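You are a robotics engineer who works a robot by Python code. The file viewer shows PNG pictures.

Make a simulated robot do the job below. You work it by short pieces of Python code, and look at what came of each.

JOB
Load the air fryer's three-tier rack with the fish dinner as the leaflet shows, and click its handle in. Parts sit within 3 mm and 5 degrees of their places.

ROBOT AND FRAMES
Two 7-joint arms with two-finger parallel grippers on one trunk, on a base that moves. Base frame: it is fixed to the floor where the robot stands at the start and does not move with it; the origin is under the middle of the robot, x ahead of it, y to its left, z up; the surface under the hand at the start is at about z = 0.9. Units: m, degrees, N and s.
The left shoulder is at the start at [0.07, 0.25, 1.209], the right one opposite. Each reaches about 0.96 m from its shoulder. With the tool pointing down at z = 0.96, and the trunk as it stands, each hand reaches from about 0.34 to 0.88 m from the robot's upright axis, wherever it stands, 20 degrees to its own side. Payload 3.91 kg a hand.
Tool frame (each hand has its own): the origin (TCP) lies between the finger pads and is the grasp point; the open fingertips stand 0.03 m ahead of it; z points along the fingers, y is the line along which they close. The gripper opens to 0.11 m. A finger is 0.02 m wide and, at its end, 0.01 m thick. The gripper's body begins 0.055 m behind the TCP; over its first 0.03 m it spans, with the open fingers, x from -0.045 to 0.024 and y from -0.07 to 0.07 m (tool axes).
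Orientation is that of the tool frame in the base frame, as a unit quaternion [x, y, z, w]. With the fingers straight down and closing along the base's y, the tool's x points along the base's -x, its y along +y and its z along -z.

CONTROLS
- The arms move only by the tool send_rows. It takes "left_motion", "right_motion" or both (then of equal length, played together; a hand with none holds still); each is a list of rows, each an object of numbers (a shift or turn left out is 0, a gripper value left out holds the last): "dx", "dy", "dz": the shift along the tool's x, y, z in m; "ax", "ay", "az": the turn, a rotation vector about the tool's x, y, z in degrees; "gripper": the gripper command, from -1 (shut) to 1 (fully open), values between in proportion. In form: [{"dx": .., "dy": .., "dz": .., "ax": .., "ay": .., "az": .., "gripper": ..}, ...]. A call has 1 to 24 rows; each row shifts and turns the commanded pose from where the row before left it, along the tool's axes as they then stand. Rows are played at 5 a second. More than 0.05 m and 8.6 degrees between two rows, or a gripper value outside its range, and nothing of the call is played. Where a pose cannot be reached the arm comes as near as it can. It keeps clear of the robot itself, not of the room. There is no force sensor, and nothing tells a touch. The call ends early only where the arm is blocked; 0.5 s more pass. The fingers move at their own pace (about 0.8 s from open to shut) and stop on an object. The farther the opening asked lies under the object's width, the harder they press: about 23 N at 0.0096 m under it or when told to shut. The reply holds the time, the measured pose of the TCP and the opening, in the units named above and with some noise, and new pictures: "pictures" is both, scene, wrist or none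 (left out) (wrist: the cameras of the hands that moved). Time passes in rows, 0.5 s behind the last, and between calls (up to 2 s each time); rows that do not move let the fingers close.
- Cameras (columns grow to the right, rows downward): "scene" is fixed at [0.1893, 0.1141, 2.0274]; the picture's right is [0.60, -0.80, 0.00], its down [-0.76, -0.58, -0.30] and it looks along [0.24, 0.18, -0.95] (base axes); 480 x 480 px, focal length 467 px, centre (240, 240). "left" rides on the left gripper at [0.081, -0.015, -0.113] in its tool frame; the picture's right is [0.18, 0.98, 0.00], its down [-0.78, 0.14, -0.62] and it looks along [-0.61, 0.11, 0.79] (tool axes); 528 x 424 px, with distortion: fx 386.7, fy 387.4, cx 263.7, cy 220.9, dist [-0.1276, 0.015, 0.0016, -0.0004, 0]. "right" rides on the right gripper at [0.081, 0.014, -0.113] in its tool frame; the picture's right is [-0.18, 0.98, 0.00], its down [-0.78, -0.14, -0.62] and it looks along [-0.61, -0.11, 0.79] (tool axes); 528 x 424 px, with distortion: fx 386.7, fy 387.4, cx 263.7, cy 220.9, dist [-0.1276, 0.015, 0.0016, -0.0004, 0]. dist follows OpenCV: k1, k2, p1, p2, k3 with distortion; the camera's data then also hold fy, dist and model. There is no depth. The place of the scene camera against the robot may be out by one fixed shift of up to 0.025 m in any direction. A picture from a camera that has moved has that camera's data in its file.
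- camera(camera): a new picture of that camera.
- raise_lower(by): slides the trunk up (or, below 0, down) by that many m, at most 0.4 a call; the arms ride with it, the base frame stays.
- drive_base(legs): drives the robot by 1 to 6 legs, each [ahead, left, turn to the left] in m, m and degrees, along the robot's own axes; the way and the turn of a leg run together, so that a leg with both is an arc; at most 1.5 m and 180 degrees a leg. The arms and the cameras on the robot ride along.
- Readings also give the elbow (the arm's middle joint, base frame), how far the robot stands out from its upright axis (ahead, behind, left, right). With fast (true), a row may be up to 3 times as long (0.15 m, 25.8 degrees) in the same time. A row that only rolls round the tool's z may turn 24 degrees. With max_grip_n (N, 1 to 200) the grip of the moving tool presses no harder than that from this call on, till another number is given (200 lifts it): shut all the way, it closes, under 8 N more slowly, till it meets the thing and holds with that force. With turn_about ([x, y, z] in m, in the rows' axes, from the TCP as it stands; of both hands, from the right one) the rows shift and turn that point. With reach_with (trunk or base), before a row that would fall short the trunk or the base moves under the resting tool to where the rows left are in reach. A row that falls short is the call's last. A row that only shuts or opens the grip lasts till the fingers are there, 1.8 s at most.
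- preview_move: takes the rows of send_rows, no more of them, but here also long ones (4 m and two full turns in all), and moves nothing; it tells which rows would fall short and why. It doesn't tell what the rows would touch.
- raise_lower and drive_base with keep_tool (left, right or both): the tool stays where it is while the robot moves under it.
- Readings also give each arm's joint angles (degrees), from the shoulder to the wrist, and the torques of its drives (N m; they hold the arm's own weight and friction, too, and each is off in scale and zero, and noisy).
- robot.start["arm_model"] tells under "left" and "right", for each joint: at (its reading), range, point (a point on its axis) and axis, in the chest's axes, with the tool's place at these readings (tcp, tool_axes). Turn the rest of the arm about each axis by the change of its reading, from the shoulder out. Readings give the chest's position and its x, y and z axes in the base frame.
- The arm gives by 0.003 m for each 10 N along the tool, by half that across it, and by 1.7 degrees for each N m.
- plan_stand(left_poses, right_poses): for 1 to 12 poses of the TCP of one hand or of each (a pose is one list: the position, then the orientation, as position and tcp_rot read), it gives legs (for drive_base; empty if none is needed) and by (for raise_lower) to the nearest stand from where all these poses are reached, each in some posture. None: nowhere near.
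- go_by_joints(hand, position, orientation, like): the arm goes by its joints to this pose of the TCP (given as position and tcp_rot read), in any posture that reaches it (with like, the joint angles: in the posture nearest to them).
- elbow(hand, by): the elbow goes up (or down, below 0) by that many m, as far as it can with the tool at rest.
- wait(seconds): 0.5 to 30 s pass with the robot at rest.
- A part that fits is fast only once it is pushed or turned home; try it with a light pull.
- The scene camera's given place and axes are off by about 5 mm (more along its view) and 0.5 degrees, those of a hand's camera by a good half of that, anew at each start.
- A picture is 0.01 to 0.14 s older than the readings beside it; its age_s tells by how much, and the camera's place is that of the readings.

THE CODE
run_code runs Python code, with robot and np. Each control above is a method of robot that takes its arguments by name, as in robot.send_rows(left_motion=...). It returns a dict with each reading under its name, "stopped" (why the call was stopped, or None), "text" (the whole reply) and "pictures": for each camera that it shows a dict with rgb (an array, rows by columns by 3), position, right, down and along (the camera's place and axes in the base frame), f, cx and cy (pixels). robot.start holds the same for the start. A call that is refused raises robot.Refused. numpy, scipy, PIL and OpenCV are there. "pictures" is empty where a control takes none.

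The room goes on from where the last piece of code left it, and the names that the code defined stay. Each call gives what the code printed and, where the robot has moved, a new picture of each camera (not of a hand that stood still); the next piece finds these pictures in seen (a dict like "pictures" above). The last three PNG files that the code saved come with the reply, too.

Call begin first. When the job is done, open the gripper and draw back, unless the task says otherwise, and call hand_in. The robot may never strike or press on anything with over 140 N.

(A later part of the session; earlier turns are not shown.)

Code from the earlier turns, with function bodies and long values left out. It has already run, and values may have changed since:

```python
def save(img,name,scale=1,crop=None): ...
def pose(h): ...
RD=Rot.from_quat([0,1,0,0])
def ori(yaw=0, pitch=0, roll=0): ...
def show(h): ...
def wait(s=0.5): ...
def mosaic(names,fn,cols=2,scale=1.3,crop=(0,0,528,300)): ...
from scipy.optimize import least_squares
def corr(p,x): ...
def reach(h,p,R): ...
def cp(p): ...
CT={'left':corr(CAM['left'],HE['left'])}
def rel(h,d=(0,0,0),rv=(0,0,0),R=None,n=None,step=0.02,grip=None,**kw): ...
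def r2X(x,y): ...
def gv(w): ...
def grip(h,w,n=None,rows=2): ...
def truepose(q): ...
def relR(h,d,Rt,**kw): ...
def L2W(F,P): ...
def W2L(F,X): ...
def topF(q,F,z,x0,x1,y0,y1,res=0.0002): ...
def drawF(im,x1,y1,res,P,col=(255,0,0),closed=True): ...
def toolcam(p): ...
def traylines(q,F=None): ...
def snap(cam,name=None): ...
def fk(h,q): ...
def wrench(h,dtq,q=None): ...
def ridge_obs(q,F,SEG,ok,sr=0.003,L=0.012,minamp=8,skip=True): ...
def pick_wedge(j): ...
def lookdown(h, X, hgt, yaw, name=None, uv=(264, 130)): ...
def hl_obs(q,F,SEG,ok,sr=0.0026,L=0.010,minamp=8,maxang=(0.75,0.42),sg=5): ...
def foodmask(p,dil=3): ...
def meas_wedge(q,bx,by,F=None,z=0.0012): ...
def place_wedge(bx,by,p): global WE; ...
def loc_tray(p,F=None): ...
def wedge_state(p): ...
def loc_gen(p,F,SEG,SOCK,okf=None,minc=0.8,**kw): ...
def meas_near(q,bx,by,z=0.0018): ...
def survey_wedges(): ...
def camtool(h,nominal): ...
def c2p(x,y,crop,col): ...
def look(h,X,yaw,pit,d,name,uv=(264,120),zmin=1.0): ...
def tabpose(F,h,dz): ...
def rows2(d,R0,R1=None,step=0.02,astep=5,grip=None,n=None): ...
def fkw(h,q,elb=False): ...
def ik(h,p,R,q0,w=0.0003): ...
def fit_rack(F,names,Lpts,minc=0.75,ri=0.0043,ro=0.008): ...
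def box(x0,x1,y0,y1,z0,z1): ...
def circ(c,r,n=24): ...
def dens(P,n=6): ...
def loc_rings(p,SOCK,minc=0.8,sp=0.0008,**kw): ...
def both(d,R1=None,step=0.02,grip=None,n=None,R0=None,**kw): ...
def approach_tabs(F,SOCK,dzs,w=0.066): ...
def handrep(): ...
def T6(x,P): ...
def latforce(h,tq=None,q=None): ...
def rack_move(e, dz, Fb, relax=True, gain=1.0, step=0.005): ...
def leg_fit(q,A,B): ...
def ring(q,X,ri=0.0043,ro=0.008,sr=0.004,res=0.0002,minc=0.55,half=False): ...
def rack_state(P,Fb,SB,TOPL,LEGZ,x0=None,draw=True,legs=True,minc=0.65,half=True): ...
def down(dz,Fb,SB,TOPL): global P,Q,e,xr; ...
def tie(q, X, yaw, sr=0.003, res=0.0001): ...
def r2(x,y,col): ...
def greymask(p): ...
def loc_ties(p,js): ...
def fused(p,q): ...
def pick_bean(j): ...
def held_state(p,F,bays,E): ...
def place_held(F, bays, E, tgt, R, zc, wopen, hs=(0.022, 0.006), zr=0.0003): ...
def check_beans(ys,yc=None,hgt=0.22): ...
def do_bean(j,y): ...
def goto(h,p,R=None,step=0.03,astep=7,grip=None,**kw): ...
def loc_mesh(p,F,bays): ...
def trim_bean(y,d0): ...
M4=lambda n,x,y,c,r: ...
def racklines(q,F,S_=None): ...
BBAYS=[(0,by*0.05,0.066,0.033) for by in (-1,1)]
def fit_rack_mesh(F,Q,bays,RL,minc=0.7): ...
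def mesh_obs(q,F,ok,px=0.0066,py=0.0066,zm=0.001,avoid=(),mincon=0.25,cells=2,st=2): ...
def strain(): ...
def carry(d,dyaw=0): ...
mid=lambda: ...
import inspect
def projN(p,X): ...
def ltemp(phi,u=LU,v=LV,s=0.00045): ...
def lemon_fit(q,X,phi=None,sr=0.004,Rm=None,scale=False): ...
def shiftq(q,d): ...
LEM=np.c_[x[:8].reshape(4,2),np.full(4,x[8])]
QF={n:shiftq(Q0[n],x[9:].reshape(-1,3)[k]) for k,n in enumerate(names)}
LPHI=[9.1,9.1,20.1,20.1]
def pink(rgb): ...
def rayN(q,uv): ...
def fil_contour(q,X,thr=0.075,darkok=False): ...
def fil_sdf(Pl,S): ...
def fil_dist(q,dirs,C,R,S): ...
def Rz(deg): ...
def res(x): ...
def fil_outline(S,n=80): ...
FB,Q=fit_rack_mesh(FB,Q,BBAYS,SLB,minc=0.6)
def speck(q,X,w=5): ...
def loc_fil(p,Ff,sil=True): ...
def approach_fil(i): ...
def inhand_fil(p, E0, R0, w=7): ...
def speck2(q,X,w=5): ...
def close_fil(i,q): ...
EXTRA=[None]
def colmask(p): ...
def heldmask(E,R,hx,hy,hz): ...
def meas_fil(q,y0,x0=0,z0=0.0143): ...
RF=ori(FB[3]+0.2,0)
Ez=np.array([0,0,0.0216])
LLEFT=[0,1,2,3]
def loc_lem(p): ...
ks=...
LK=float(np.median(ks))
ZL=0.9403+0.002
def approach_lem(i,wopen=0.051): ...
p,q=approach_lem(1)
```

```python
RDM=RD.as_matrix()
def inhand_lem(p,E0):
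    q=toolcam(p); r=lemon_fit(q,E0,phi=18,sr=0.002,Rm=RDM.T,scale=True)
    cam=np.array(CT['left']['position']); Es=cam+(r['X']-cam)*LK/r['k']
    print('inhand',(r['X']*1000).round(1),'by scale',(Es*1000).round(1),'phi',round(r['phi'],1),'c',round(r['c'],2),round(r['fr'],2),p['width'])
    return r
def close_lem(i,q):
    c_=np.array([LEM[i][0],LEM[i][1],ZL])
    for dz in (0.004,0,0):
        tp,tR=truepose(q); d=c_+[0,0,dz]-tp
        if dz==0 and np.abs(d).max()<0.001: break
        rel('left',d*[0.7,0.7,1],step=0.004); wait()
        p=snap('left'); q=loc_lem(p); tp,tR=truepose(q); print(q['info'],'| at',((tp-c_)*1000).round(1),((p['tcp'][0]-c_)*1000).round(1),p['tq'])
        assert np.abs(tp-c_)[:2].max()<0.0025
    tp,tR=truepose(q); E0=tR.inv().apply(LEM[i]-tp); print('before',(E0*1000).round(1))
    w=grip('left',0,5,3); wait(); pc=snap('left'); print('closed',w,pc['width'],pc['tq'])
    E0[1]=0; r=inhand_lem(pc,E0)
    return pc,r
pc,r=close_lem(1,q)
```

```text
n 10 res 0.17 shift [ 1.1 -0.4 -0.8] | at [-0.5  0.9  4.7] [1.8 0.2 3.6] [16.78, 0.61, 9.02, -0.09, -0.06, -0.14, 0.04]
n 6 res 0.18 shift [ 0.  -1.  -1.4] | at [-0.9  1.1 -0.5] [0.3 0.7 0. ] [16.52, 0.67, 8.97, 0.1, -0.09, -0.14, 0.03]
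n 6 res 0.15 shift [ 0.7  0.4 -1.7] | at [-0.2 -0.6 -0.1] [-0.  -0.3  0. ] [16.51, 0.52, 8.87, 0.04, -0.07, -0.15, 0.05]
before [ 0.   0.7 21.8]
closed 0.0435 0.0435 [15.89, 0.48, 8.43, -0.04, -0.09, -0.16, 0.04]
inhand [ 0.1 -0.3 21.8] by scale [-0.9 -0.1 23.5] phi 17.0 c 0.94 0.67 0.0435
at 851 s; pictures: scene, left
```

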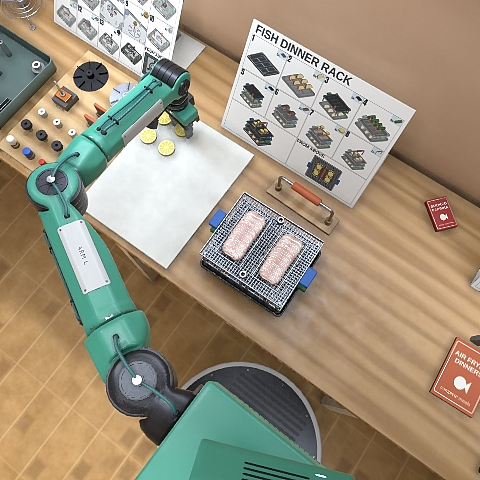

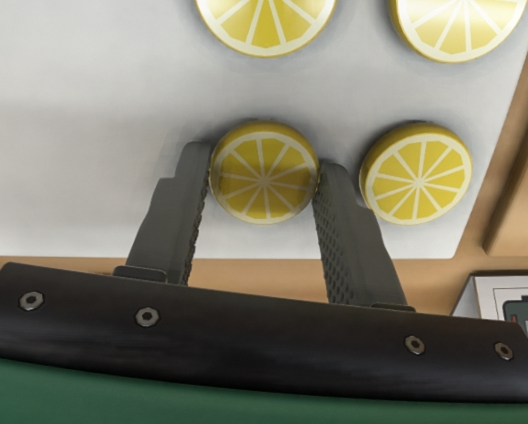

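```python
def lift_lem(i,r):
    rel('left',(0,0,0.02),n=5); wait(); p=snap('left'); r2_=inhand_lem(p,r['X']); LLEFT.remove(i)
    assert 0.041<p['width']<0.046 and np.abs(r2_['X']-r['X']).max()<0.001
    return r2_
r=lift_lem(1,r); LE=r['X']
EXTRA[0]=heldmask(LE+[0,0,0.004],RD.inv(),0.022,0.022,0.005)
RL_=ori(FB[3]+(18-r['phi']),0)
p,q,X=place_held(FB,BBAYS,LE,[0.028,-0.05,0.0355],RL_,1.10,0.054,hs=(0.02,0.007))
r=inhand_lem(p,LE)
```

```text
inhand [ 0.1 -0.3 21.8] by scale [-0.9 -0.1 23.5] phi 17.0 c 0.94 0.72 0.0435
mesh 27 med 0.11 shift [ 0.2  0.1 -1.3] pt [ 26.6 -48.4  75.9] yaw 0.47 dz read -0.5 w 0.0435 tq [16.89, -2.01, 8.74, -0.95, -0.06, -0.16, 0.05]
mesh 22 med 0.09 shift [-1.   0.3 -1.3] pt [ 28.5 -49.7  55.1] yaw 1.49 dz read 1.0 w 0.0435 tq [17.22, -1.49, 8.87, -0.58, -0.03, -0.15, 0.04]
mesh 20 med 0.17 shift [ 0.4  0.  -0.2] pt [ 27.6 -49.8  43.7] yaw 1.52 dz read -0.6 w 0.0435 tq [16.54, -1.16, 8.7, -0.23, -0.04, -0.16, 0.06]
mesh 20 med 0.17 shift [-1.1 -1.  -0.1] pt [ 27.8 -50.4  38.7] yaw 1.52 dz read 0.3 w 0.0435 tq [17.1, -0.98, 8.81, -0.2, -0.02, -0.14, 0.03]
mesh 19 med 0.11 shift [ 1.3 -0.4 -0.6] pt [ 28.4 -49.5  36. ] yaw 1.45 dz read -0.6 w 0.0435 tq [16.92, -1.05, 8.81, -0.17, -0.06, -0.13, 0.06]
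inhand [ 0.  -0.3 21.8] by scale [-1.4 -0.  24.1] phi 17.0 c 0.94 0.96 0.0435
at 867 s; pictures: scene, left
```

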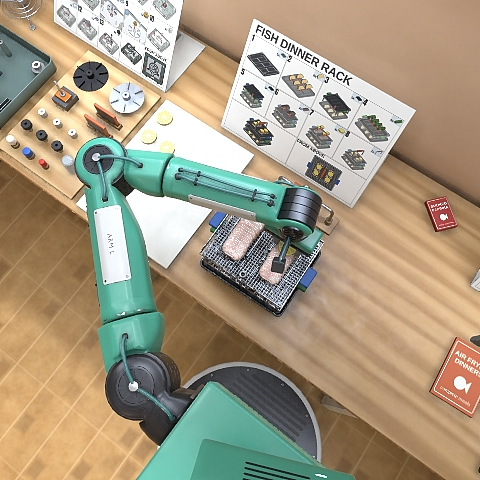

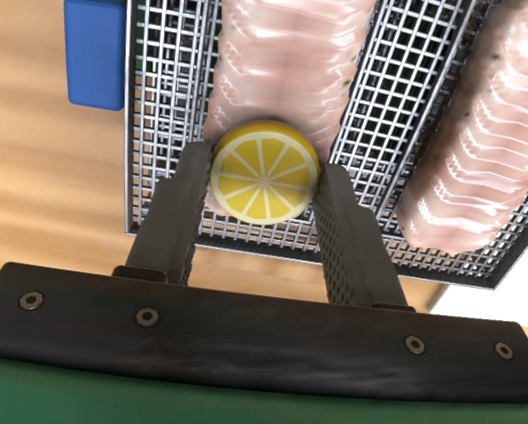

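```python
def touch_lem(LE,tgt,nmax=6):
    p=snap('left'); q,X=held_state(p,FB,BBAYS,LE); t0=np.array(p['tq']); z=[X[2]]
    for k in range(nmax):
        d=L2W(FB,np.r_[tgt,0])-X; d[2]=-0.001; d[:2]*=0.5
        rel('left',d); wait(); p=snap('left'); q,X=held_state(p,FB,BBAYS,LE); z.append(X[2])
        dt=np.array(p['tq'])-t0
        if dt[0]+dt[2]<-1.1: print('contact'); break
    return p,q,X
p,q,X=touch_lem(LE,[0.028,-0.05],4)
r=inhand_lem(p,LE)
```

```text
mesh 19 med 0.11 shift [ 1.3 -0.4 -0.6] pt [ 28.4 -49.5  35.9] yaw 1.45 dz read -0.6 w 0.0435 tq [16.92, -1.05, 8.81, -0.17, -0.06, -0.13, 0.06]
mesh 20 med 0.15 shift [ 1.3 -0.4 -0.6] pt [ 28.6 -49.8  35.6] yaw 1.46 dz read -0.5 w 0.0434 tq [16.28, -1.67, 8.32, -0.25, -0.08, -0.02, 0.04]
contact
inhand [ 0.  -0.3 21.8] by scale [-1.2 -0.  23.8] phi 17.0 c 0.94 0.96 0.0434
at 868 s; pictures: scene
```

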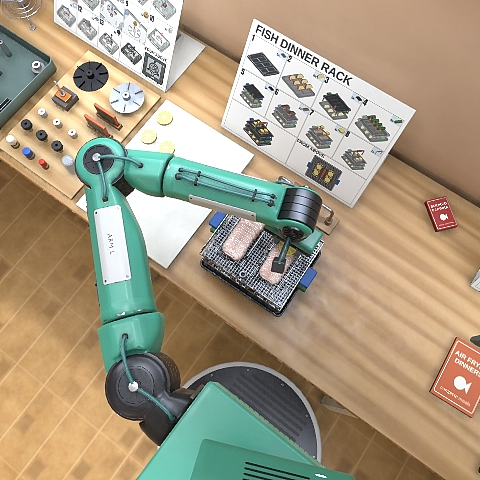

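```python
rel('left',(0,0,-0.0008)); wait(); p=snap('left'); q,X=held_state(p,FB,BBAYS,LE); r=inhand_lem(p,LE)
def meas_lem(q,xy,z=0.0345):
    X=L2W(FB,[xy[0],xy[1],z]); r=lemon_fit(q,X,phi=FB[3]+18,sr=0.002,scale=True)
    cam=np.array(q['position']); Xs=cam+(r['X']-cam)*LK/r['k']
    print('lemon',(W2L(FB,r['X'])*1000).round(1),'by scale',(W2L(FB,Xs)*1000).round(1),'dphi',round(r['phi']-18-FB[3],1),'c',round(r['c'],2),round(r['fr'],2)); return r
if X[2]-FB[2]>0.0351:
    grip('left',0.054,None,4); p=snap('left'); q,X=held_state(p,FB,BBAYS,LE); meas_lem(q,[0.028,-0.05])
    rel('left',(0,0,0.03),n=5); wait(); EXTRA[0]=None
    p=snap('left'); q,X=held_state(p,FB,BBAYS,LE); meas_lem(q,[0.028,-0.05]); qa_=q
```

```text
mesh 20 med 0.11 shift [-0.  -1.  -0.7] pt [ 28.8 -50.   35.5] yaw 1.5 dz read 0.5 w 0.0434 tq [15.94, -1.51, 8.16, -0.23, -0.14, 0.04, 0.06]
inhand [ 0.  -0.3 21.8] by scale [-1.2 -0.  23.8] phi 17.0 c 0.94 0.96 0.0434
mesh 19 med 0.07 shift [-0.2  0.1 -0.8] pt [ 28.9 -50.1  34.2] yaw 1.47 dz read 0.1 w 0.0544 tq [17.1, -1.12, 8.73, -0.2, -0.04, -0.13, 0.05]
lemon [ 29.6 -50.   34.5] by scale [ 29.6 -50.   34.4] dphi 0.5 c 0.95 1.0
mesh 26 med 0.14 shift [ 0.6  0.3 -0.7] pt [ 28.8 -50.2  62.8] yaw 1.44 dz read -0.8 w 0.0544 tq [16.41, -1.49, 8.62, -0.49, -0.06, -0.12, 0.05]
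lemon [ 29.5 -50.   34.5] by scale [ 29.8 -50.   34. ] dphi 0.5 c 0.93 1.0
at 872 s; pictures: scene, left
```

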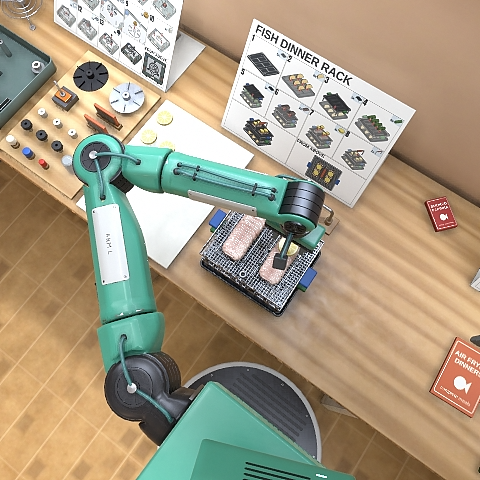

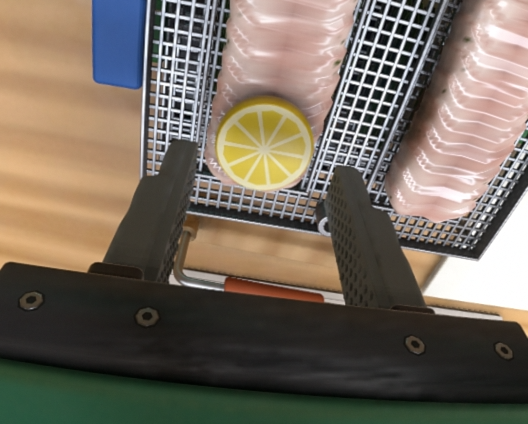

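```python
goto('left',L2W(FB,[0.028,-0.05,0.11]))
p=lookdown('left',L2W(FB,[0.015,-0.05,0.034]),0.21,3,'l0'); q=loc_mesh(p,FB,BBAYS); print(q['info'])
ra=meas_lem(q,[0.029,-0.05]); rb=meas_lem(qa_,[0.029,-0.05])
s=least_squares(lambda x:np.r_[projN(q,x[None])[0]-ra['uv'],projN(qa_,x[None])[0]-rb['uv']],ra['X'],x_scale=0.001); print((W2L(FB,s.x)*1000).round(1),s.fun)
meas_fil(q,-0.05)
```

```text
mesh 74 med 0.39 shift [ 0.6  0.4 -0.2]
lemon [ 29.4 -49.7  34.5] by scale [ 29.5 -49.7  32.9] dphi 0.6 c 0.94 1.0
lemon [ 29.5 -50.   34.5] by scale [ 29.8 -50.   33.9] dphi 0.5 c 0.93 1.0
[ 29.5 -49.9  34.6] [-0.3469  0.0295  0.2956 -0.011 ]
fillet 2 [  0.6 -49.8  14.7] 0.82 [-0.3 -0.2  0.3  0.1]
at 875 s; pictures: scene, left
```

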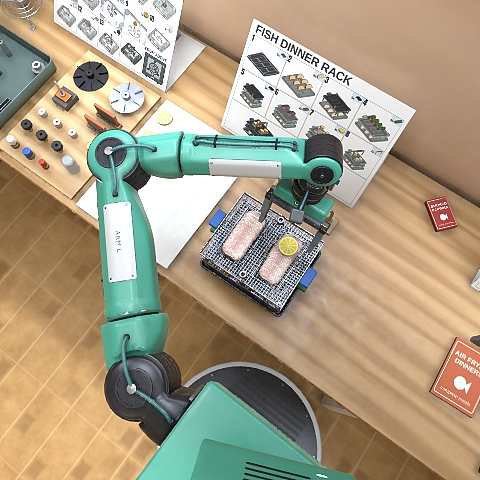

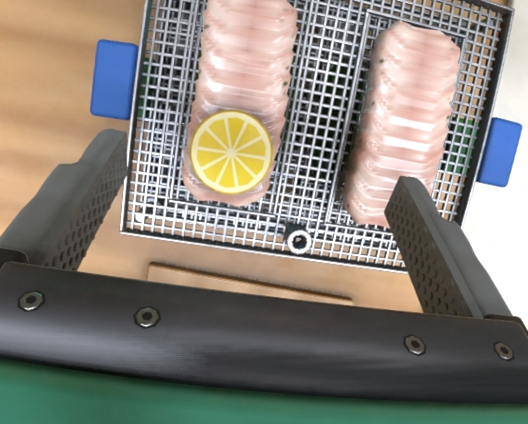

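```python
LZ=0.0346
def set_lem(LE,phi,xy,zc=1.10):
    cam=np.array(CT['left']['position'])
    EXTRA[0]=heldmask(LE+[0,0,0.004],RD.inv(),0.022,0.022,0.005)
    R=ori(FB[3]+(18-phi)-0.3,0)
    p,q,X=place_held(FB,BBAYS,LE,[xy[0],xy[1],LZ+0.0012],R,zc,0.054,hs=(0.02,0.007))
    return finish_lem(LE,xy)
def finish_lem(LE,xy):
    for att in range(4):
        p,q,X=touch_lem(LE,xy,5)
        r=meas_lem(q,xy,LZ); e_=W2L(FB,r['X'])[:2]-xy
        if np.abs(e_).max()<0.0008 or att==3: break
        d=-Rz(FB[3])@np.r_[e_,0]
        rel('left',(0,0,0.003)); wait()
        p=snap('left'); q,X1=held_state(p,FB,BBAYS,LE)
        tgt=X+d
        for k in range(3):
            dd=tgt-X1; dd[2]=0
            if np.abs(dd).max()<0.0004: break
            rel('left',dd*0.8); wait(); p=snap('left'); q,X1=held_state(p,FB,BBAYS,LE)
        LE=LE+truepose(q)[1].inv().apply(np.r_[(r['X']-X)[:2],0])
    assert abs(W2L(FB,X)[2]-LZ)<0.0018
    grip('left',0.054,None,4); p=snap('left'); q,X=held_state(p,FB,BBAYS,LE); meas_lem(q,xy,LZ)
    rel('left',(0,0,0.03),n=5); wait(); EXTRA[0]=None
    p=snap('left'); q,X=held_state(p,FB,BBAYS,LE); r=meas_lem(q,xy,LZ)
    goto('left',L2W(FB,[xy[0],xy[1],0.105]))
    return r
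def deeper(E,dz):
    cam=np.array(CT['left']['position']); return cam+(E-cam)*(E[2]+dz-cam[2])/(E[2]-cam[2])
goto('left',L2W(FB,[0,0.0,0.11]),ori(0,0),grip=gv(0.051))
p,q=approach_lem(0); pc,r=close_lem(0,q); r=lift_lem(0,r)
```

```text
n 5 res 0.09 shift [-0.8 -1.1  0. ] | at [-2.1 -2.1 48.5] [-1.9 -2.3 48. ] [16.86, -0.67, 8.12, 0.2, -0.1, -0.15, 0.04] 0.0511
n 5 res 0.08 shift [ 0.5 -0.4 -0.2] | at [ 0.5  1.6 24.5] [ 0.9  1.8 25.3] [16.71, 0.65, 7.91, 0.28, -0.1, -0.16, 0.06] 0.0511
n 5 res 0.05 shift [-0.5 -1.1 -0. ] | at [ 0.5  0.8 11.1] [ 2.1 -0.7 11.1] [16.95, 1.39, 7.98, 0.1, -0.1, -0.14, 0.05] 0.0511
n 1 res 0.07 shift [-1.  -1.3 -0.1] | at [-0.2  0.6  2.6] [ 0.5 -0.4  3.9] [17.16, 1.63, 7.95, 0.22, -0.13, -0.13, 0.04]
n 5 res 0.14 shift [-0.3 -0.3 -0.4] | at [-0.4 -0.9  1.4] [-1.3 -0.8  3. ] [16.84, 1.53, 8.04, 0.01, -0.08, -0.15, 0.05]
n 5 res 0.07 shift [ 0.2 -0.6  0.1] | at [ 0.2  0.4 -0.4] [ 0.6  0.2 -0.4] [17.01, 1.71, 7.79, -0.01, -0.07, -0.13, 0.06]
before [ 0.2 -0.5 21.5]
closed 0.0435 0.0431 [17.18, 1.28, 8.07, 0.0, 0.01, -0.2, 0.02]
inhand [-0.2 -0.3 21.5] by scale [-1.3 -0.1 23.3] phi 18.0 c 0.93 0.85 0.0431
inhand [-0.2 -0.2 21.5] by scale [-1.2 -0.1 23.1] phi 18.0 c 0.93 0.64 0.0432
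at 895 s; pictures: scene, left
```

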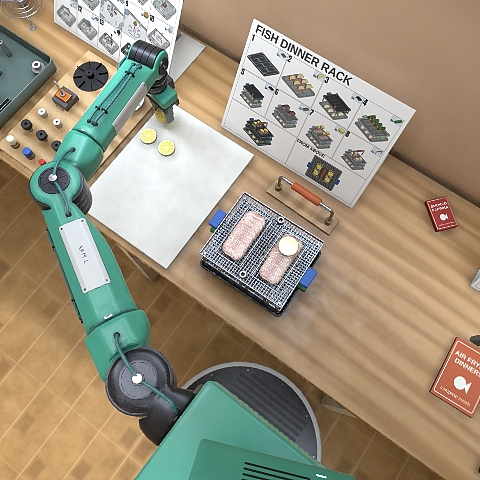

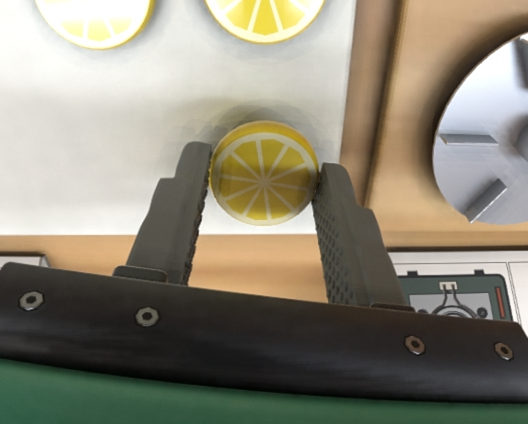

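```python
r=set_lem(deeper(r['X'],0.0011),r['phi'],np.array([0.028,0.05]))
```

```text
mesh 25 med 0.15 shift [ 0.3 -0.3 -0.5] pt [29.  46.5 75.1] yaw -0.6 dz read 0.7 w 0.0432 tq [14.3, -2.02, 8.75, -0.5, -0.04, -0.12, 0.04]
mesh 26 med 0.28 shift [ 0.3 -1.  -0.8] pt [26.  50.1 54.4] yaw -0.11 dz read 0.6 w 0.0432 tq [14.27, -1.81, 8.76, -0.42, -0.02, -0.12, 0.05]
mesh 22 med 0.30 shift [0.5 0.9 0.3] pt [28.2 51.7 42.4] yaw -0.06 dz read 0.9 w 0.0432 tq [13.65, -1.72, 8.72, -0.19, -0.03, -0.16, 0.07]
mesh 19 med 0.31 shift [-0.5 -0.8  0.6] pt [28.7 49.2 38.2] yaw -0.09 dz read 0.8 w 0.0432 tq [14.23, -1.25, 8.61, -0.19, -0.08, -0.14, 0.03]
mesh 21 med 0.31 shift [ 0.2 -0.4 -0.5] pt [27.8 49.4 39.1] yaw -0.08 dz read 0.5 w 0.0432 tq [13.76, -1.5, 8.66, -0.13, -0.06, -0.09, 0.07]
mesh 21 med 0.27 shift [-0.2  0.4 -0.9] pt [27.5 50.4 39. ] yaw -0.09 dz read 0.8 w 0.0432 tq [13.86, -1.17, 8.7, -0.23, -0.08, -0.14, 0.05]
mesh 18 med 0.32 shift [-0.4 -0.3  1.1] pt [27.8 50.1 35.3] yaw -0.04 dz read 0.0 w 0.0432 tq [14.32, -1.55, 8.9, -0.04, -0.04, -0.15, 0.07]
mesh 18 med 0.32 shift [-0.4 -0.3  1.1] pt [27.8 50.1 35.3] yaw -0.04 dz read 0.0 w 0.0432 tq [14.32, -1.55, 8.9, -0.04, -0.04, -0.15, 0.07]
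mesh 18 med 0.32 shift [-0.4 -0.3  1.1] pt [27.9 50.1 35.5] yaw -0.06 dz read -0.0 w 0.0432 tq [14.1, -1.27, 8.72, -0.02, -0.07, -0.12, 0.03]
mesh 20 med 0.27 shift [ 0.1 -0.1  0.2] pt [29.1 50.6 34.4] yaw -0.08 dz read 0.4 w 0.0432 tq [14.09, -1.17, 8.63, -0.17, -0.07, -0.09, 0.04]
mesh 19 med 0.29 shift [ 0.5 -1.7  0.3] pt [28.3 50.5 33.8] yaw -0.05 dz read 0.7 w 0.0432 tq [12.54, -1.19, 7.35, 0.15, 0.15, -0.17, 0.03]
contact
lemon [28.2 50.5 34.6] by scale [29.  50.6 33.3] dphi -0.6 c 0.94 0.59
mesh 17 med 0.23 shift [ 0.2 -1.5 -0.4] pt [28.1 51.1 31.8] yaw -0.13 dz read -0.2 w 0.0543 tq [13.95, -0.99, 8.71, 0.02, -0.07, -0.15, 0.06]
lemon [28.2 50.3 34.6] by scale [28.7 50.4 33.8] dphi -0.7 c 0.95 0.71
mesh 24 med 0.18 shift [-0.  -0.5  0.3] pt [27.7 50.7 61.8] yaw -0.11 dz read 0.4 w 0.0543 tq [13.59, -1.26, 8.56, -0.42, -0.07, -0.11, 0.05]
lemon [28.2 50.5 34.6] by scale [28.8 50.5 33.5] dphi -0.5 c 0.93 1.0
at 917 s; pictures: scene, left
```

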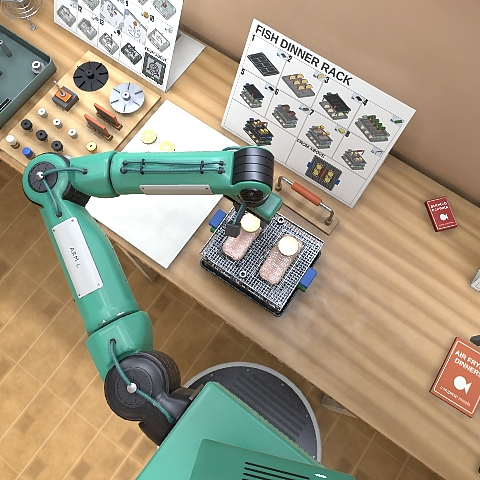

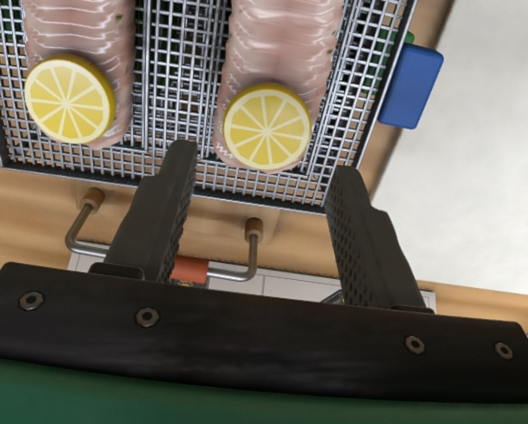

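```python
p,q=approach_lem(3); pc,r=close_lem(3,q); r=lift_lem(3,r)
```

```text
n 10 res 0.06 shift [ 0.8  0.2 -0.4] | at [ 0.6  0.9 47.8] [ 2.3 -0.1 47.2] [13.27, 1.52, 9.67, 0.55, -0.06, -0.17, 0.04] 0.0513
n 10 res 0.08 shift [ 0.5  0.1 -0.2] | at [-2.3 -1.7 27. ] [-0.6 -2.4 27.4] [12.73, 1.64, 9.77, 0.37, -0.1, -0.13, 0.03] 0.0513
n 2 res 0.09 shift [ 0.3  0.9 -0.2] | at [ 0.1  0.2 11.1] [ 1.  -0.7 10.8] [13.25, 2.78, 9.88, 0.42, -0.07, -0.17, 0.05] 0.0513
n 2 res 0.17 shift [ 0.  -0.4 -0.9] | at [-0.4  0.7  3.7] [ 0.8 -0.9  3.1] [12.83, 2.66, 9.76, 0.33, -0.07, -0.15, 0.05]
n 6 res 0.18 shift [ 1.  -1.2 -1.2] | at [-1.1 -0.2  0.6] [ 0.  -0.5  1.2] [12.68, 2.81, 9.51, 0.31, -0.06, -0.15, 0.05]
n 2 res 0.18 shift [ 0.3  0.8 -0.8] | at [-0.   0.8  0.1] [ 1.2 -0.2  0. ] [12.68, 3.03, 9.54, 0.48, -0.07, -0.13, 0.05]
before [ 0.1 -0.7 22. ]
closed 0.0437 0.0435 [12.99, 2.72, 9.81, 0.43, -0.06, -0.15, 0.05]
inhand [-0.8 -0.2 22. ] by scale [-1.8 -0.  23.6] phi 17.6 c 0.94 0.8 0.0435
inhand [-0.9 -0.2 22. ] by scale [-2.  -0.  23.7] phi 17.8 c 0.91 0.32 0.0435
at 933 s; pictures: scene, left
```

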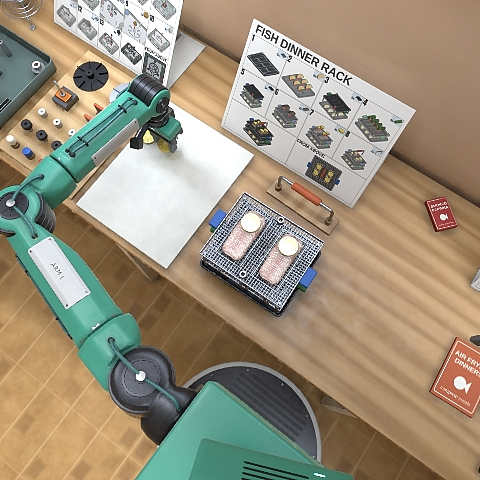

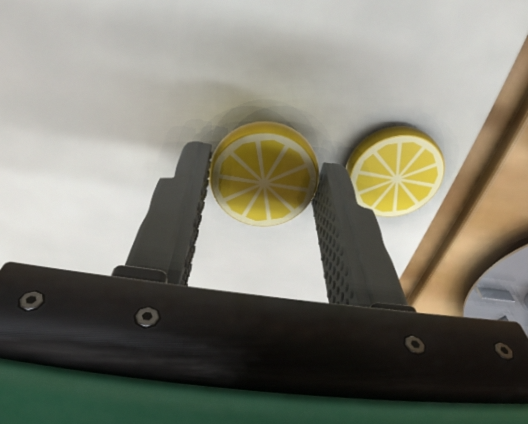

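```python
src=inspect.getsource(lemon_fit).replace("(rgb[...,0]>110)&(rgb[...,0]>rgb[...,2]-6)","((rgb[...,0]>110)&(rgb[...,0]>rgb[...,2]-6))|((rgb[...,0]>75)&(rgb[...,0]>rgb[...,2]+12))")
exec(src)
p=snap('left'); r=inhand_lem(p,r['X'])
r=set_lem(deeper(r['X'],0.0009),r['phi'],np.array([-0.028,-0.05]))
```

```text
inhand [-0.8 -0.2 22. ] by scale [-2.2  0.  24.1] phi 17.8 c 0.94 0.95 0.0435
mesh 34 med 0.45 shift [-0.8 -0.3  2.5] pt [-27.2 -48.5  75.9] yaw 0.25 dz read 1.2 w 0.0435 tq [15.55, -1.29, 7.85, -0.75, -0.06, -0.11, 0.04]
mesh 29 med 0.55 shift [-0.2  0.1 -0. ] pt [-28.5 -51.7  56.6] yaw -0.2 dz read -0.1 w 0.0435 tq [15.56, -0.54, 7.92, -0.51, -0.06, -0.14, 0.05]
mesh 22 med 0.44 shift [-0.  -0.5 -0.2] pt [-28.9 -48.5  42.7] yaw -0.22 dz read 1.0 w 0.0435 tq [15.55, -0.66, 7.74, -0.26, -0.04, -0.14, 0.03]
mesh 22 med 0.44 shift [ 0.3 -0.5  0.4] pt [-27.4 -50.7  38. ] yaw -0.24 dz read 0.5 w 0.0435 tq [15.33, -0.62, 7.84, -0.28, -0.04, -0.15, 0.05]
mesh 23 med 0.54 shift [ 0.5 -0.3  1. ] pt [-27.8 -49.8  38.2] yaw -0.21 dz read -0.2 w 0.0435 tq [15.25, -0.32, 7.79, -0.2, -0.05, -0.12, 0.06]
mesh 18 med 0.52 shift [-0.5 -1.8 -0.7] pt [-28.2 -49.4  37.2] yaw -0.25 dz read 0.8 w 0.0435 tq [14.89, -0.52, 7.89, -0.16, -0.08, -0.14, 0.04]
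mesh 22 med 0.59 shift [ 0.6 -0.6  0.1] pt [-28.6 -50.7  36. ] yaw -0.19 dz read 1.8 w 0.0435 tq [15.06, -0.42, 7.9, -0.05, -0.05, -0.14, 0.03]
mesh 22 med 0.59 shift [ 0.6 -0.6  0.1] pt [-28.6 -50.7  36. ] yaw -0.2 dz read 1.8 w 0.0435 tq [15.06, -0.42, 7.9, -0.05, -0.05, -0.14, 0.03]
mesh 22 med 0.52 shift [-0.2  0.2 -0.4] pt [-28.  -49.8  35.2] yaw -0.22 dz read 0.2 w 0.0435 tq [15.03, -0.48, 7.74, -0.18, -0.06, -0.13, 0.06]
mesh 21 med 0.46 shift [ 0.2 -0.2  0.4] pt [-27.5 -50.4  34. ] yaw -0.23 dz read 1.3 w 0.0435 tq [15.02, -0.68, 7.83, -0.1, -0.04, -0.11, 0.04]
mesh 22 med 0.58 shift [ 0.1 -0.4  0.4] pt [-27.8 -50.3  33.6] yaw -0.22 dz read 1.3 w 0.0436 tq [14.46, -0.3, 7.06, 0.16, 0.06, -0.25, 0.04]
contact
lemon [-28.4 -50.4  34.6] by scale [-26.7 -50.1  31.9] dphi -0.4 c 0.92 1.0
mesh 21 med 0.58 shift [-0.6 -0.3  0. ] pt [-28.  -49.8  32.5] yaw -0.21 dz read 1.3 w 0.0546 tq [15.35, -0.89, 7.82, 0.06, -0.02, -0.11, 0.04]
lemon [-28.7 -50.2  34.6] by scale [-27.7 -50.1  33.1] dphi -0.3 c 0.93 1.0
mesh 30 med 0.50 shift [-0.7 -0.1 -0.6] pt [-27.7 -50.   61.4] yaw -0.23 dz read 2.0 w 0.0546 tq [14.89, -0.76, 7.73, -0.41, -0.06, -0.13, 0.06]
lemon [-28.4 -50.2  34.6] by scale [-27.5 -50.   32.8] dphi -0.3 c 0.85 1.0
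at 957 s; pictures: scene, left
```

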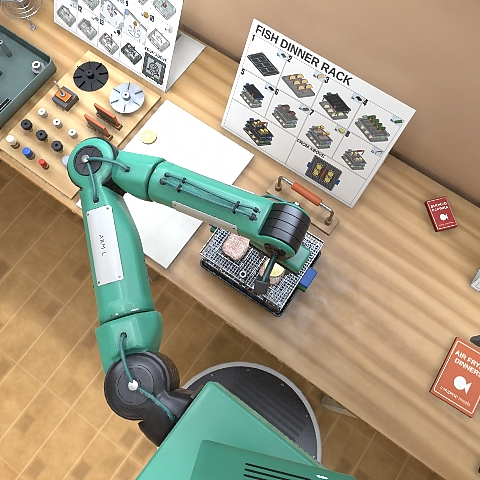

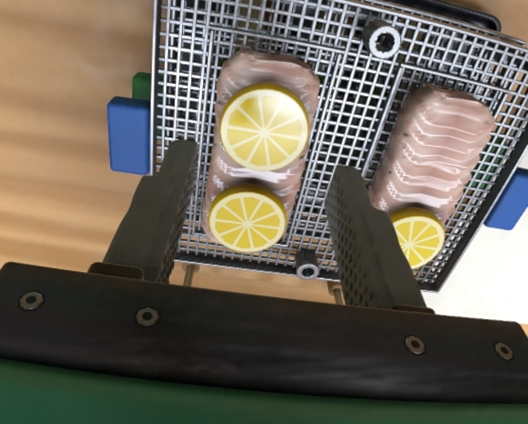

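```python
p,q=approach_lem(2); pc,r=close_lem(2,q); r=lift_lem(2,r)
r=set_lem(deeper(r['X'],0.0005),r['phi'],np.array([-0.028,0.05]))
```

```text
n 5 res 0.10 shift [-0.3 -0.6 -0.3] | at [-3.  -0.7 45.4] [-3.3 -0.9 45.7] [12.97, 4.16, 9.25, 0.77, -0.11, -0.16, 0.08] 0.0505
n 5 res 0.03 shift [-0.9 -1.4 -0.2] | at [ 1.5  2.2 26. ] [ 2.1  2.  26.2] [13.01, 4.84, 9.27, 0.49, -0.08, -0.15, 0.06] 0.0505
n 5 res 0.07 shift [-0.9 -0.2 -0.2] | at [-0.2 -1.2 12.1] [ 0.3 -0.8 11.8] [13.12, 5.09, 9.29, 0.58, -0.09, -0.15, 0.06] 0.0505
n 5 res 0.11 shift [-0.5 -0.6 -0.3] | at [ 0.9 -1.6 11.2] [ 1.6 -2.  12.5] [12.58, 5.27, 9.26, 0.6, -0.07, -0.14, 0.05] 0.0505
n 5 res 0.03 shift [-1.   0.1 -0. ] | at [-0.2  0.8  4.5] [1.  0.7 4.2] [13.03, 5.55, 9.15, 0.52, -0.07, -0.15, 0.04]
n 5 res 0.14 shift [ 0.  -0.3 -0.4] | at [0.3 0.2 0.3] [-0.5 -0.4  1.8] [13.26, 5.36, 9.04, 0.44, -0.07, -0.15, 0.02]
before [ 0.3 -0.2 22.2]
closed 0.044 0.044 [12.75, 5.01, 9.27, 0.6, -0.09, -0.12, 0.05]
inhand [ 0.5 -0.3 22.2] by scale [-1.1  0.  24.8] phi 17.4 c 0.94 0.97 0.044
inhand [ 0.5 -0.3 22.2] by scale [-1.2  0.  24.9] phi 17.4 c 0.94 0.96 0.044
mesh 28 med 0.18 shift [ 0.1 -0.6  1.1] pt [-28.4  49.3  74.7] yaw 0.04 dz read 0.8 w 0.044 tq [12.46, 1.1, 7.74, -0.6, -0.06, -0.13, 0.06]
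mesh 25 med 0.21 shift [1.6 0.3 0.5] pt [-26.9  50.2  56.6] yaw 0.53 dz read 0.3 w 0.044 tq [12.6, 1.14, 7.91, -0.17, -0.05, -0.14, 0.06]
mesh 19 med 0.21 shift [-0.1  0.4 -0.1] pt [-28.6  49.8  43.4] yaw 0.51 dz read 0.6 w 0.044 tq [12.26, 1.65, 7.69, -0.02, -0.05, -0.13, 0.05]
mesh 18 med 0.23 shift [ 0.2 -0.1  0.8] pt [-27.4  50.2  38.4] yaw 0.52 dz read 0.8 w 0.044 tq [12.36, 1.86, 7.92, -0.08, -0.06, -0.13, 0.04]
mesh 18 med 0.35 shift [ 0.2 -0.   0.6] pt [-28.1  49.5  36.6] yaw 0.52 dz read 1.9 w 0.044 tq [12.0, 1.87, 7.86, 0.12, -0.04, -0.15, 0.06]
mesh 19 med 0.33 shift [ 0.2 -0.   0.6] pt [-28.1  49.5  36.6] yaw 0.53 dz read 1.9 w 0.044 tq [12.0, 1.87, 7.86, 0.12, -0.04, -0.15, 0.06]
mesh 19 med 0.38 shift [-1.2 -0.9 -0.6] pt [-27.7  49.5  35.4] yaw 0.54 dz read 0.9 w 0.044 tq [12.14, 1.65, 7.99, 0.17, -0.06, -0.13, 0.03]
mesh 19 med 0.30 shift [-0.2  1.  -0.3] pt [-28.   50.1  34.9] yaw 0.52 dz read 0.2 w 0.044 tq [11.71, 2.07, 7.6, 0.11, -0.09, -0.16, 0.02]
mesh 19 med 0.23 shift [-0.2  0.9 -0.1] pt [-28.   50.1  34.6] yaw 0.53 dz read 0.3 w 0.044 tq [11.67, 1.2, 7.08, 0.01, -0.14, -0.03, 0.06]
contact
lemon [-27.9  50.1  34.6] by scale [-26.6  50.3  32.5] dphi -0.2 c 0.91 0.99
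mesh 18 med 0.32 shift [-0.7  0.4  1.5] pt [-27.6  49.9  33.7] yaw 0.54 dz read 0.7 w 0.054 tq [12.18, 1.95, 7.58, 0.12, -0.05, -0.14, 0.04]
lemon [-27.8  50.1  34.6] by scale [-27.2  50.2  33.7] dphi -0.1 c 0.91 1.0
mesh 27 med 0.29 shift [-1.   0.3 -0.3] pt [-29.3  50.1  63.7] yaw 0.55 dz read 1.0 w 0.054 tq [12.01, 1.43, 7.66, -0.32, -0.09, -0.11, 0.05]
lemon [-27.7  50.2  34.6] by scale [-27.1  50.3  33.5] dphi -0.1 c 0.88 1.0
at 995 s; pictures: scene, left
```

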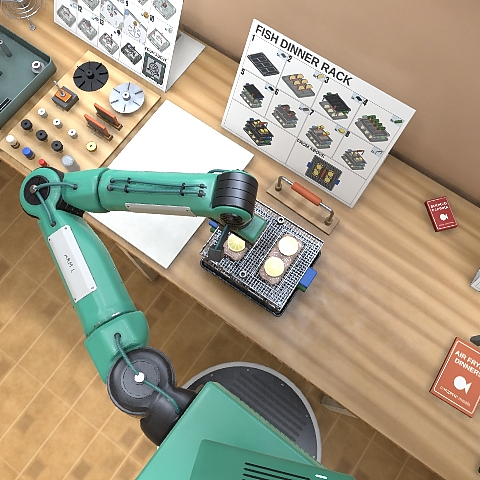

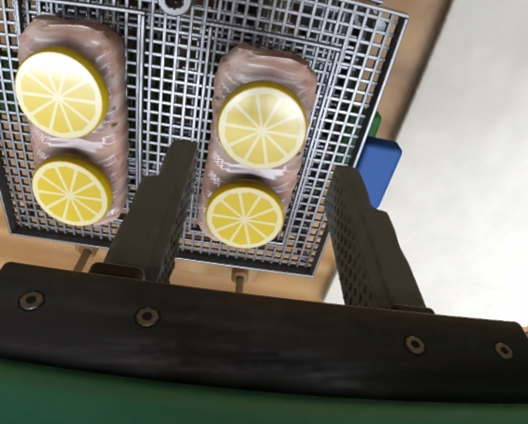

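```python
R=ori(FB[3]+0.3,0); xy=np.array([0.0295,-0.05]); Ez=np.array([0,-0.0003,0.0226])
goto('left',L2W(FB,[xy[0],xy[1],0.105]),R,grip=gv(0.054))
for z in (0.055,0.043,0.037,LZ,LZ):
    p=snap('left'); q,X=held_state(p,FB,BBAYS,Ez)
    d=L2W(FB,[xy[0],xy[1],z])-X
    if np.abs(d).max()>0.0008: rel('left',d*([1,1,1] if z>0.04 else [0.7,0.7,0.9]),step=0.008); wait()
p=snap('left'); q,X=held_state(p,FB,BBAYS,Ez); r=meas_lem(q,xy,LZ)
```

```text
mesh 33 med 0.13 shift [ 0.1  0.4 -0.6] pt [ 28.6 -52.   81.2] yaw 0.53 dz read 1.5 w 0.054 tq [17.04, -0.15, 8.71, -0.13, -0.05, -0.11, 0.06]
mesh 22 med 0.12 shift [-0.9 -0.   0.3] pt [ 30.3 -49.2  55.8] yaw 0.63 dz read 0.9 w 0.054 tq [17.4, 0.19, 8.69, -0.08, -0.05, -0.14, 0.06]
mesh 20 med 0.16 shift [ 1.1 -1.   0.1] pt [ 29.  -50.3  43.3] yaw 0.54 dz read -0.2 w 0.054 tq [17.26, 0.05, 8.68, 0.14, -0.03, -0.13, 0.05]
mesh 18 med 0.11 shift [ 0.9 -1.2 -0.9] pt [ 29.3 -50.9  37.2] yaw 0.52 dz read -0.3 w 0.054 tq [16.62, 0.34, 8.64, 0.39, -0.15, -0.05, 0.01]
mesh 18 med 0.13 shift [-0.8 -0.4 -0.6] pt [ 29.6 -49.5  34.1] yaw 0.53 dz read 0.5 w 0.054 tq [16.92, 0.09, 8.62, 0.33, -0.03, -0.15, 0.06]
mesh 18 med 0.12 shift [-0.8 -0.4 -0.6] pt [ 29.6 -49.4  34.1] yaw 0.53 dz read 0.6 w 0.054 tq [16.92, 0.09, 8.62, 0.33, -0.03, -0.15, 0.06]
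lemon [ 29.6 -50.   34.6] by scale [ 29.  -50.1  35.5] dphi 0.5 c 0.95 1.0
at 1002 s; pictures: scene, left
```

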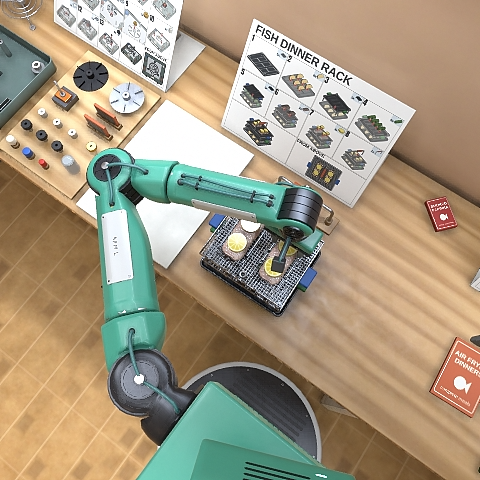

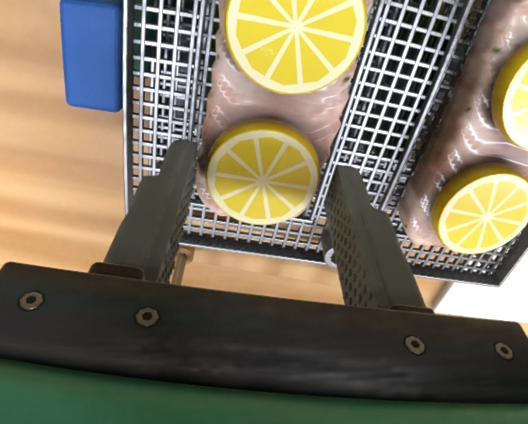

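```python
w=grip('left',0,5,3); wait(); p=snap('left'); q,X=held_state(p,FB,BBAYS,Ez); assert 0.041<w<0.046
r=meas_lem(q,xy,LZ); tp,tR=truepose(q); LE=tR.inv().apply(r['X']-tp); print(LE)
xy=np.array([0.028,-0.05])
rel('left',(0,0,0.003)); wait()
for k in range(4):
    p=snap('left'); q,X=held_state(p,FB,BBAYS,LE)
    d=L2W(FB,[xy[0],xy[1],LZ+0.002])-X
    if np.abs(d[:2]).max()<0.0004: break
    rel('left',d*[0.8,0.8,0.5]); wait()
r=finish_lem(LE,xy)
```

```text
mesh 19 med 0.14 shift [-0.  -0.5 -1.3] pt [ 29.4 -49.2  34.4] yaw 0.52 dz read 0.6 w 0.0435 tq [17.04, 0.15, 8.59, 0.18, -0.05, -0.14, 0.04]
lemon [ 28.4 -49.1  34.6] by scale [ 29.  -48.9  33.6] dphi -2.5 c 0.94 0.99
[ 0.001  -0.0001  0.0224]
mesh 19 med 0.15 shift [-0.6 -0.7  0.5] pt [ 28.1 -48.8  36.9] yaw 0.54 dz read 0.3 w 0.0435 tq [16.95, -0.21, 8.68, 0.21, -0.07, -0.13, 0.06]
mesh 19 med 0.12 shift [-0.6  0.4 -0. ] pt [ 27.9 -50.3  37.9] yaw 0.53 dz read 0.5 w 0.0435 tq [17.0, 0.06, 8.59, 0.25, -0.07, -0.14, 0.04]
mesh 19 med 0.12 shift [-0.6  0.4 -0. ] pt [ 27.9 -50.3  37.9] yaw 0.53 dz read 0.5 w 0.0435 tq [17.0, 0.06, 8.59, 0.25, -0.07, -0.14, 0.04]
mesh 19 med 0.12 shift [-0.5  0.4 -0.1] pt [ 27.9 -50.3  38. ] yaw 0.53 dz read 0.4 w 0.0435 tq [16.96, 0.19, 8.69, 0.17, -0.05, -0.15, 0.06]
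mesh 20 med 0.12 shift [ 0.2  0.2 -0.4] pt [ 27.6 -49.8  35.9] yaw 0.5 dz read -0.3 w 0.0435 tq [16.84, 0.32, 8.61, 0.27, -0.05, -0.14, 0.03]
mesh 20 med 0.13 shift [ 0.2  0.2 -0.4] pt [ 27.7 -49.8  36. ] yaw 0.51 dz read -0.3 w 0.0435 tq [17.15, 0.09, 8.76, 0.29, -0.06, -0.13, 0.04]
mesh 19 med 0.15 shift [-0.4  0.2 -0.1] pt [ 28.5 -49.5  35.3] yaw 0.52 dz read 0.5 w 0.0435 tq [17.29, -0.16, 8.77, 0.22, -0.09, -0.12, 0.04]
mesh 19 med 0.13 shift [-0.2 -0.1 -1. ] pt [ 28.9 -49.8  34.4] yaw 0.54 dz read 0.4 w 0.0435 tq [16.81, 0.01, 8.49, 0.33, -0.09, -0.14, 0.05]
lemon [ 28.8 -49.8  34.6] by scale [ 29.5 -49.7  33.5] dphi -2.4 c 0.94 0.99
mesh 18 med 0.11 shift [-0.2 -0.  -1.2] pt [ 28.6 -49.5  34.8] yaw 0.55 dz read 0.2 w 0.0545 tq [17.0, 0.07, 8.78, 0.15, -0.07, -0.13, 0.05]
lemon [ 28.8 -49.9  34.6] by scale [ 28.8 -49.9  34.7] dphi -2.4 c 0.95 1.0
mesh 26 med 0.12 shift [-0.6 -0.3 -0. ] pt [ 26.9 -50.1  65.7] yaw 0.47 dz read 1.4 w 0.0545 tq [17.15, 0.34, 8.62, 0.12, -0.06, -0.14, 0.04]
lemon [ 28.8 -50.   34.6] by scale [ 28.9 -50.   34.3] dphi -2.5 c 0.93 1.0
at 1016 s; pictures: scene, left
```

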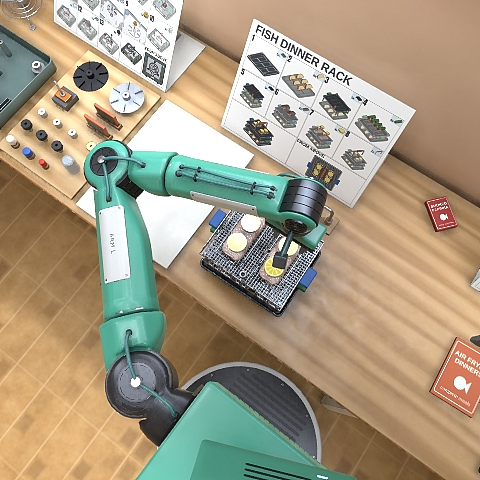

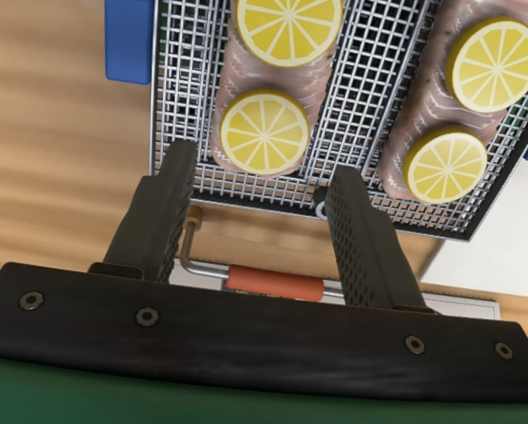

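```python
p=lookdown('left',L2W(FB,[0.0,0.0,0.034]),0.25,3,'l1'); q=loc_mesh(p,FB,BBAYS); print(q['info'])
for xy in [(0.028,0.05),(0.028,-0.05),(-0.028,0.05),(-0.028,-0.05)]: meas_lem(q,xy,LZ)
im=np.ascontiguousarray(topF(q,FB,LZ,-0.1,0.1,-0.13,0.13,0.00025))
for xy in [(0.028,0.05),(0.028,-0.05),(-0.028,0.05),(-0.028,-0.05)]: drawF(im,0.1,0.13,0.00025,circ(np.array([xy[0],xy[1],0]),0.022)[:,:2])
save(im,'m.png')
XH=np.array([0.615,0.262,0.95])
t=np.array([0.52,0.262,1.12]); goto('left',t,ori(0,0),grip=1); snap('left','H0')
r=look('left',XH,0,-10,0.27,'H1')
```

```text
mesh 90 med 0.35 shift [ 0.4  1.  -0.2]
lemon [28.4 50.5 34.6] by scale [28.3 50.5 34.8] dphi -0.5 c 0.91 1.0
lemon [ 28.7 -49.7  34.6] by scale [ 28.9 -50.1  32.6] dphi -2.4 c 0.9 0.88
lemon [-27.8  50.3  34.6] by scale [-28.1  50.7  32.3] dphi -0.2 c 0.72 1.0
lemon [-28.3 -50.1  34.6] by scale [-28.2 -49.9  35.4] dphi -0.2 c 0.94 1.0
left p [0.6129 0.2584 1.0834] yaw,pitch,roll [ 0.12 -9.98  0.01] w 0.1101 q [97.8, 43.6, -92.3, 89.8, 102.7, -99.7, 47.2]
at 1021 s; pictures: scene, left, m.png
```

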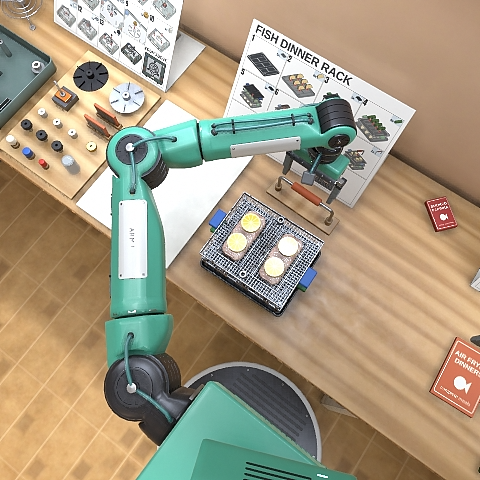

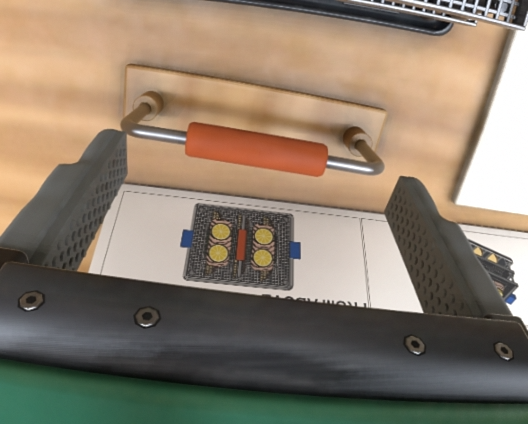

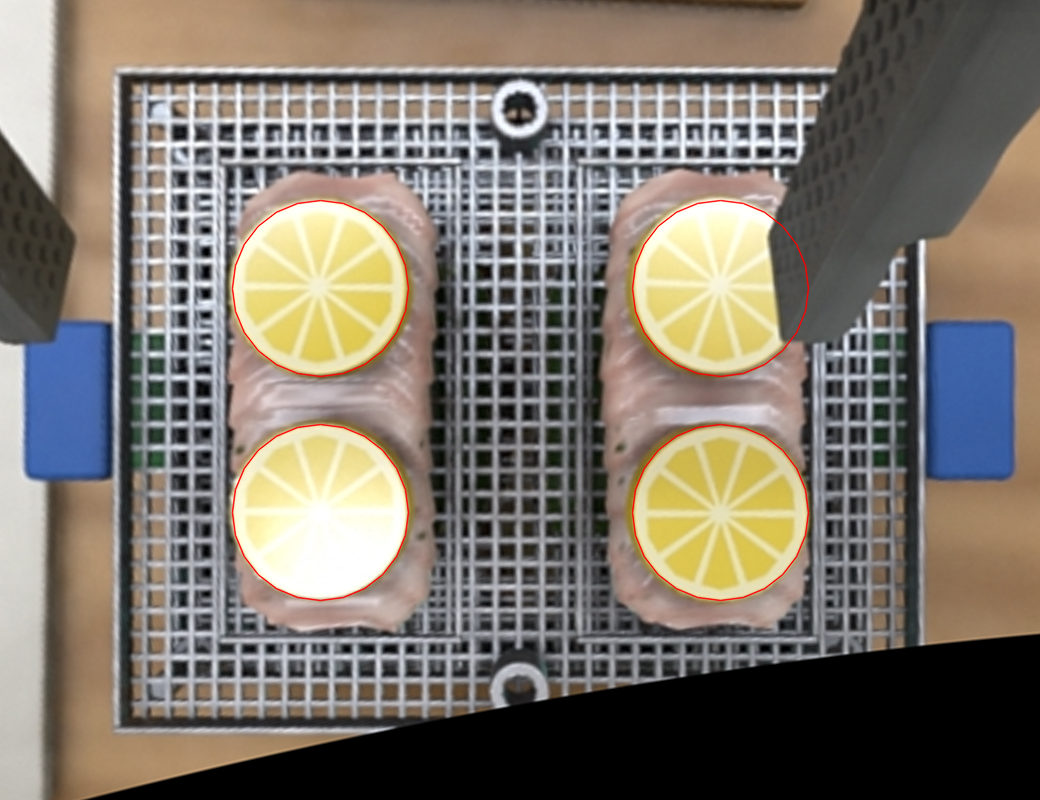

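```python
r=look('left',XH+[0,0,0.01],0,3,0.25,'H2')
r=look('left',XH+[0,0.01,0.01],-40,3,0.25,'H3')
r=look('left',XH+[0,0.02,0.01],-87,-3,0.26,'H4')
r=look('left',XH+[0,-0.0,0.01],-87,-20,0.25,'H5')
mosaic(['H1','H2','H3','H4','H5','H0'],'m.png',cols=2,scale=1.5)
```

```text
left p [0.5915 0.2581 1.0766] yaw,pitch,roll [0.11 2.98 0.23] w 0.1101 q [97.7, 49.7, -91.7, 103.0, 93.1, -91.2, 53.4]
left p [0.5981 0.2861 1.0756] yaw,pitch,roll [-40.02   3.19  -0.06] w 0.1101 q [97.9, 52.8, -91.1, 101.2, 95.0, -90.9, 8.6]
left p [0.6102 0.2954 1.0861] yaw,pitch,roll [-87.33  -2.92  -0.09] w 0.1101 q [97.9, 49.6, -90.4, 96.6, 93.8, -97.1, -40.3]
left p [0.6148 0.2374 1.0748] yaw,pitch,roll [-86.69 -20.04   0.09] w 0.1101 q [102.1, 36.6, -99.1, 94.9, 89.2, -104.6, -30.5]
at 1028 s; pictures: scene, left, m.png
```

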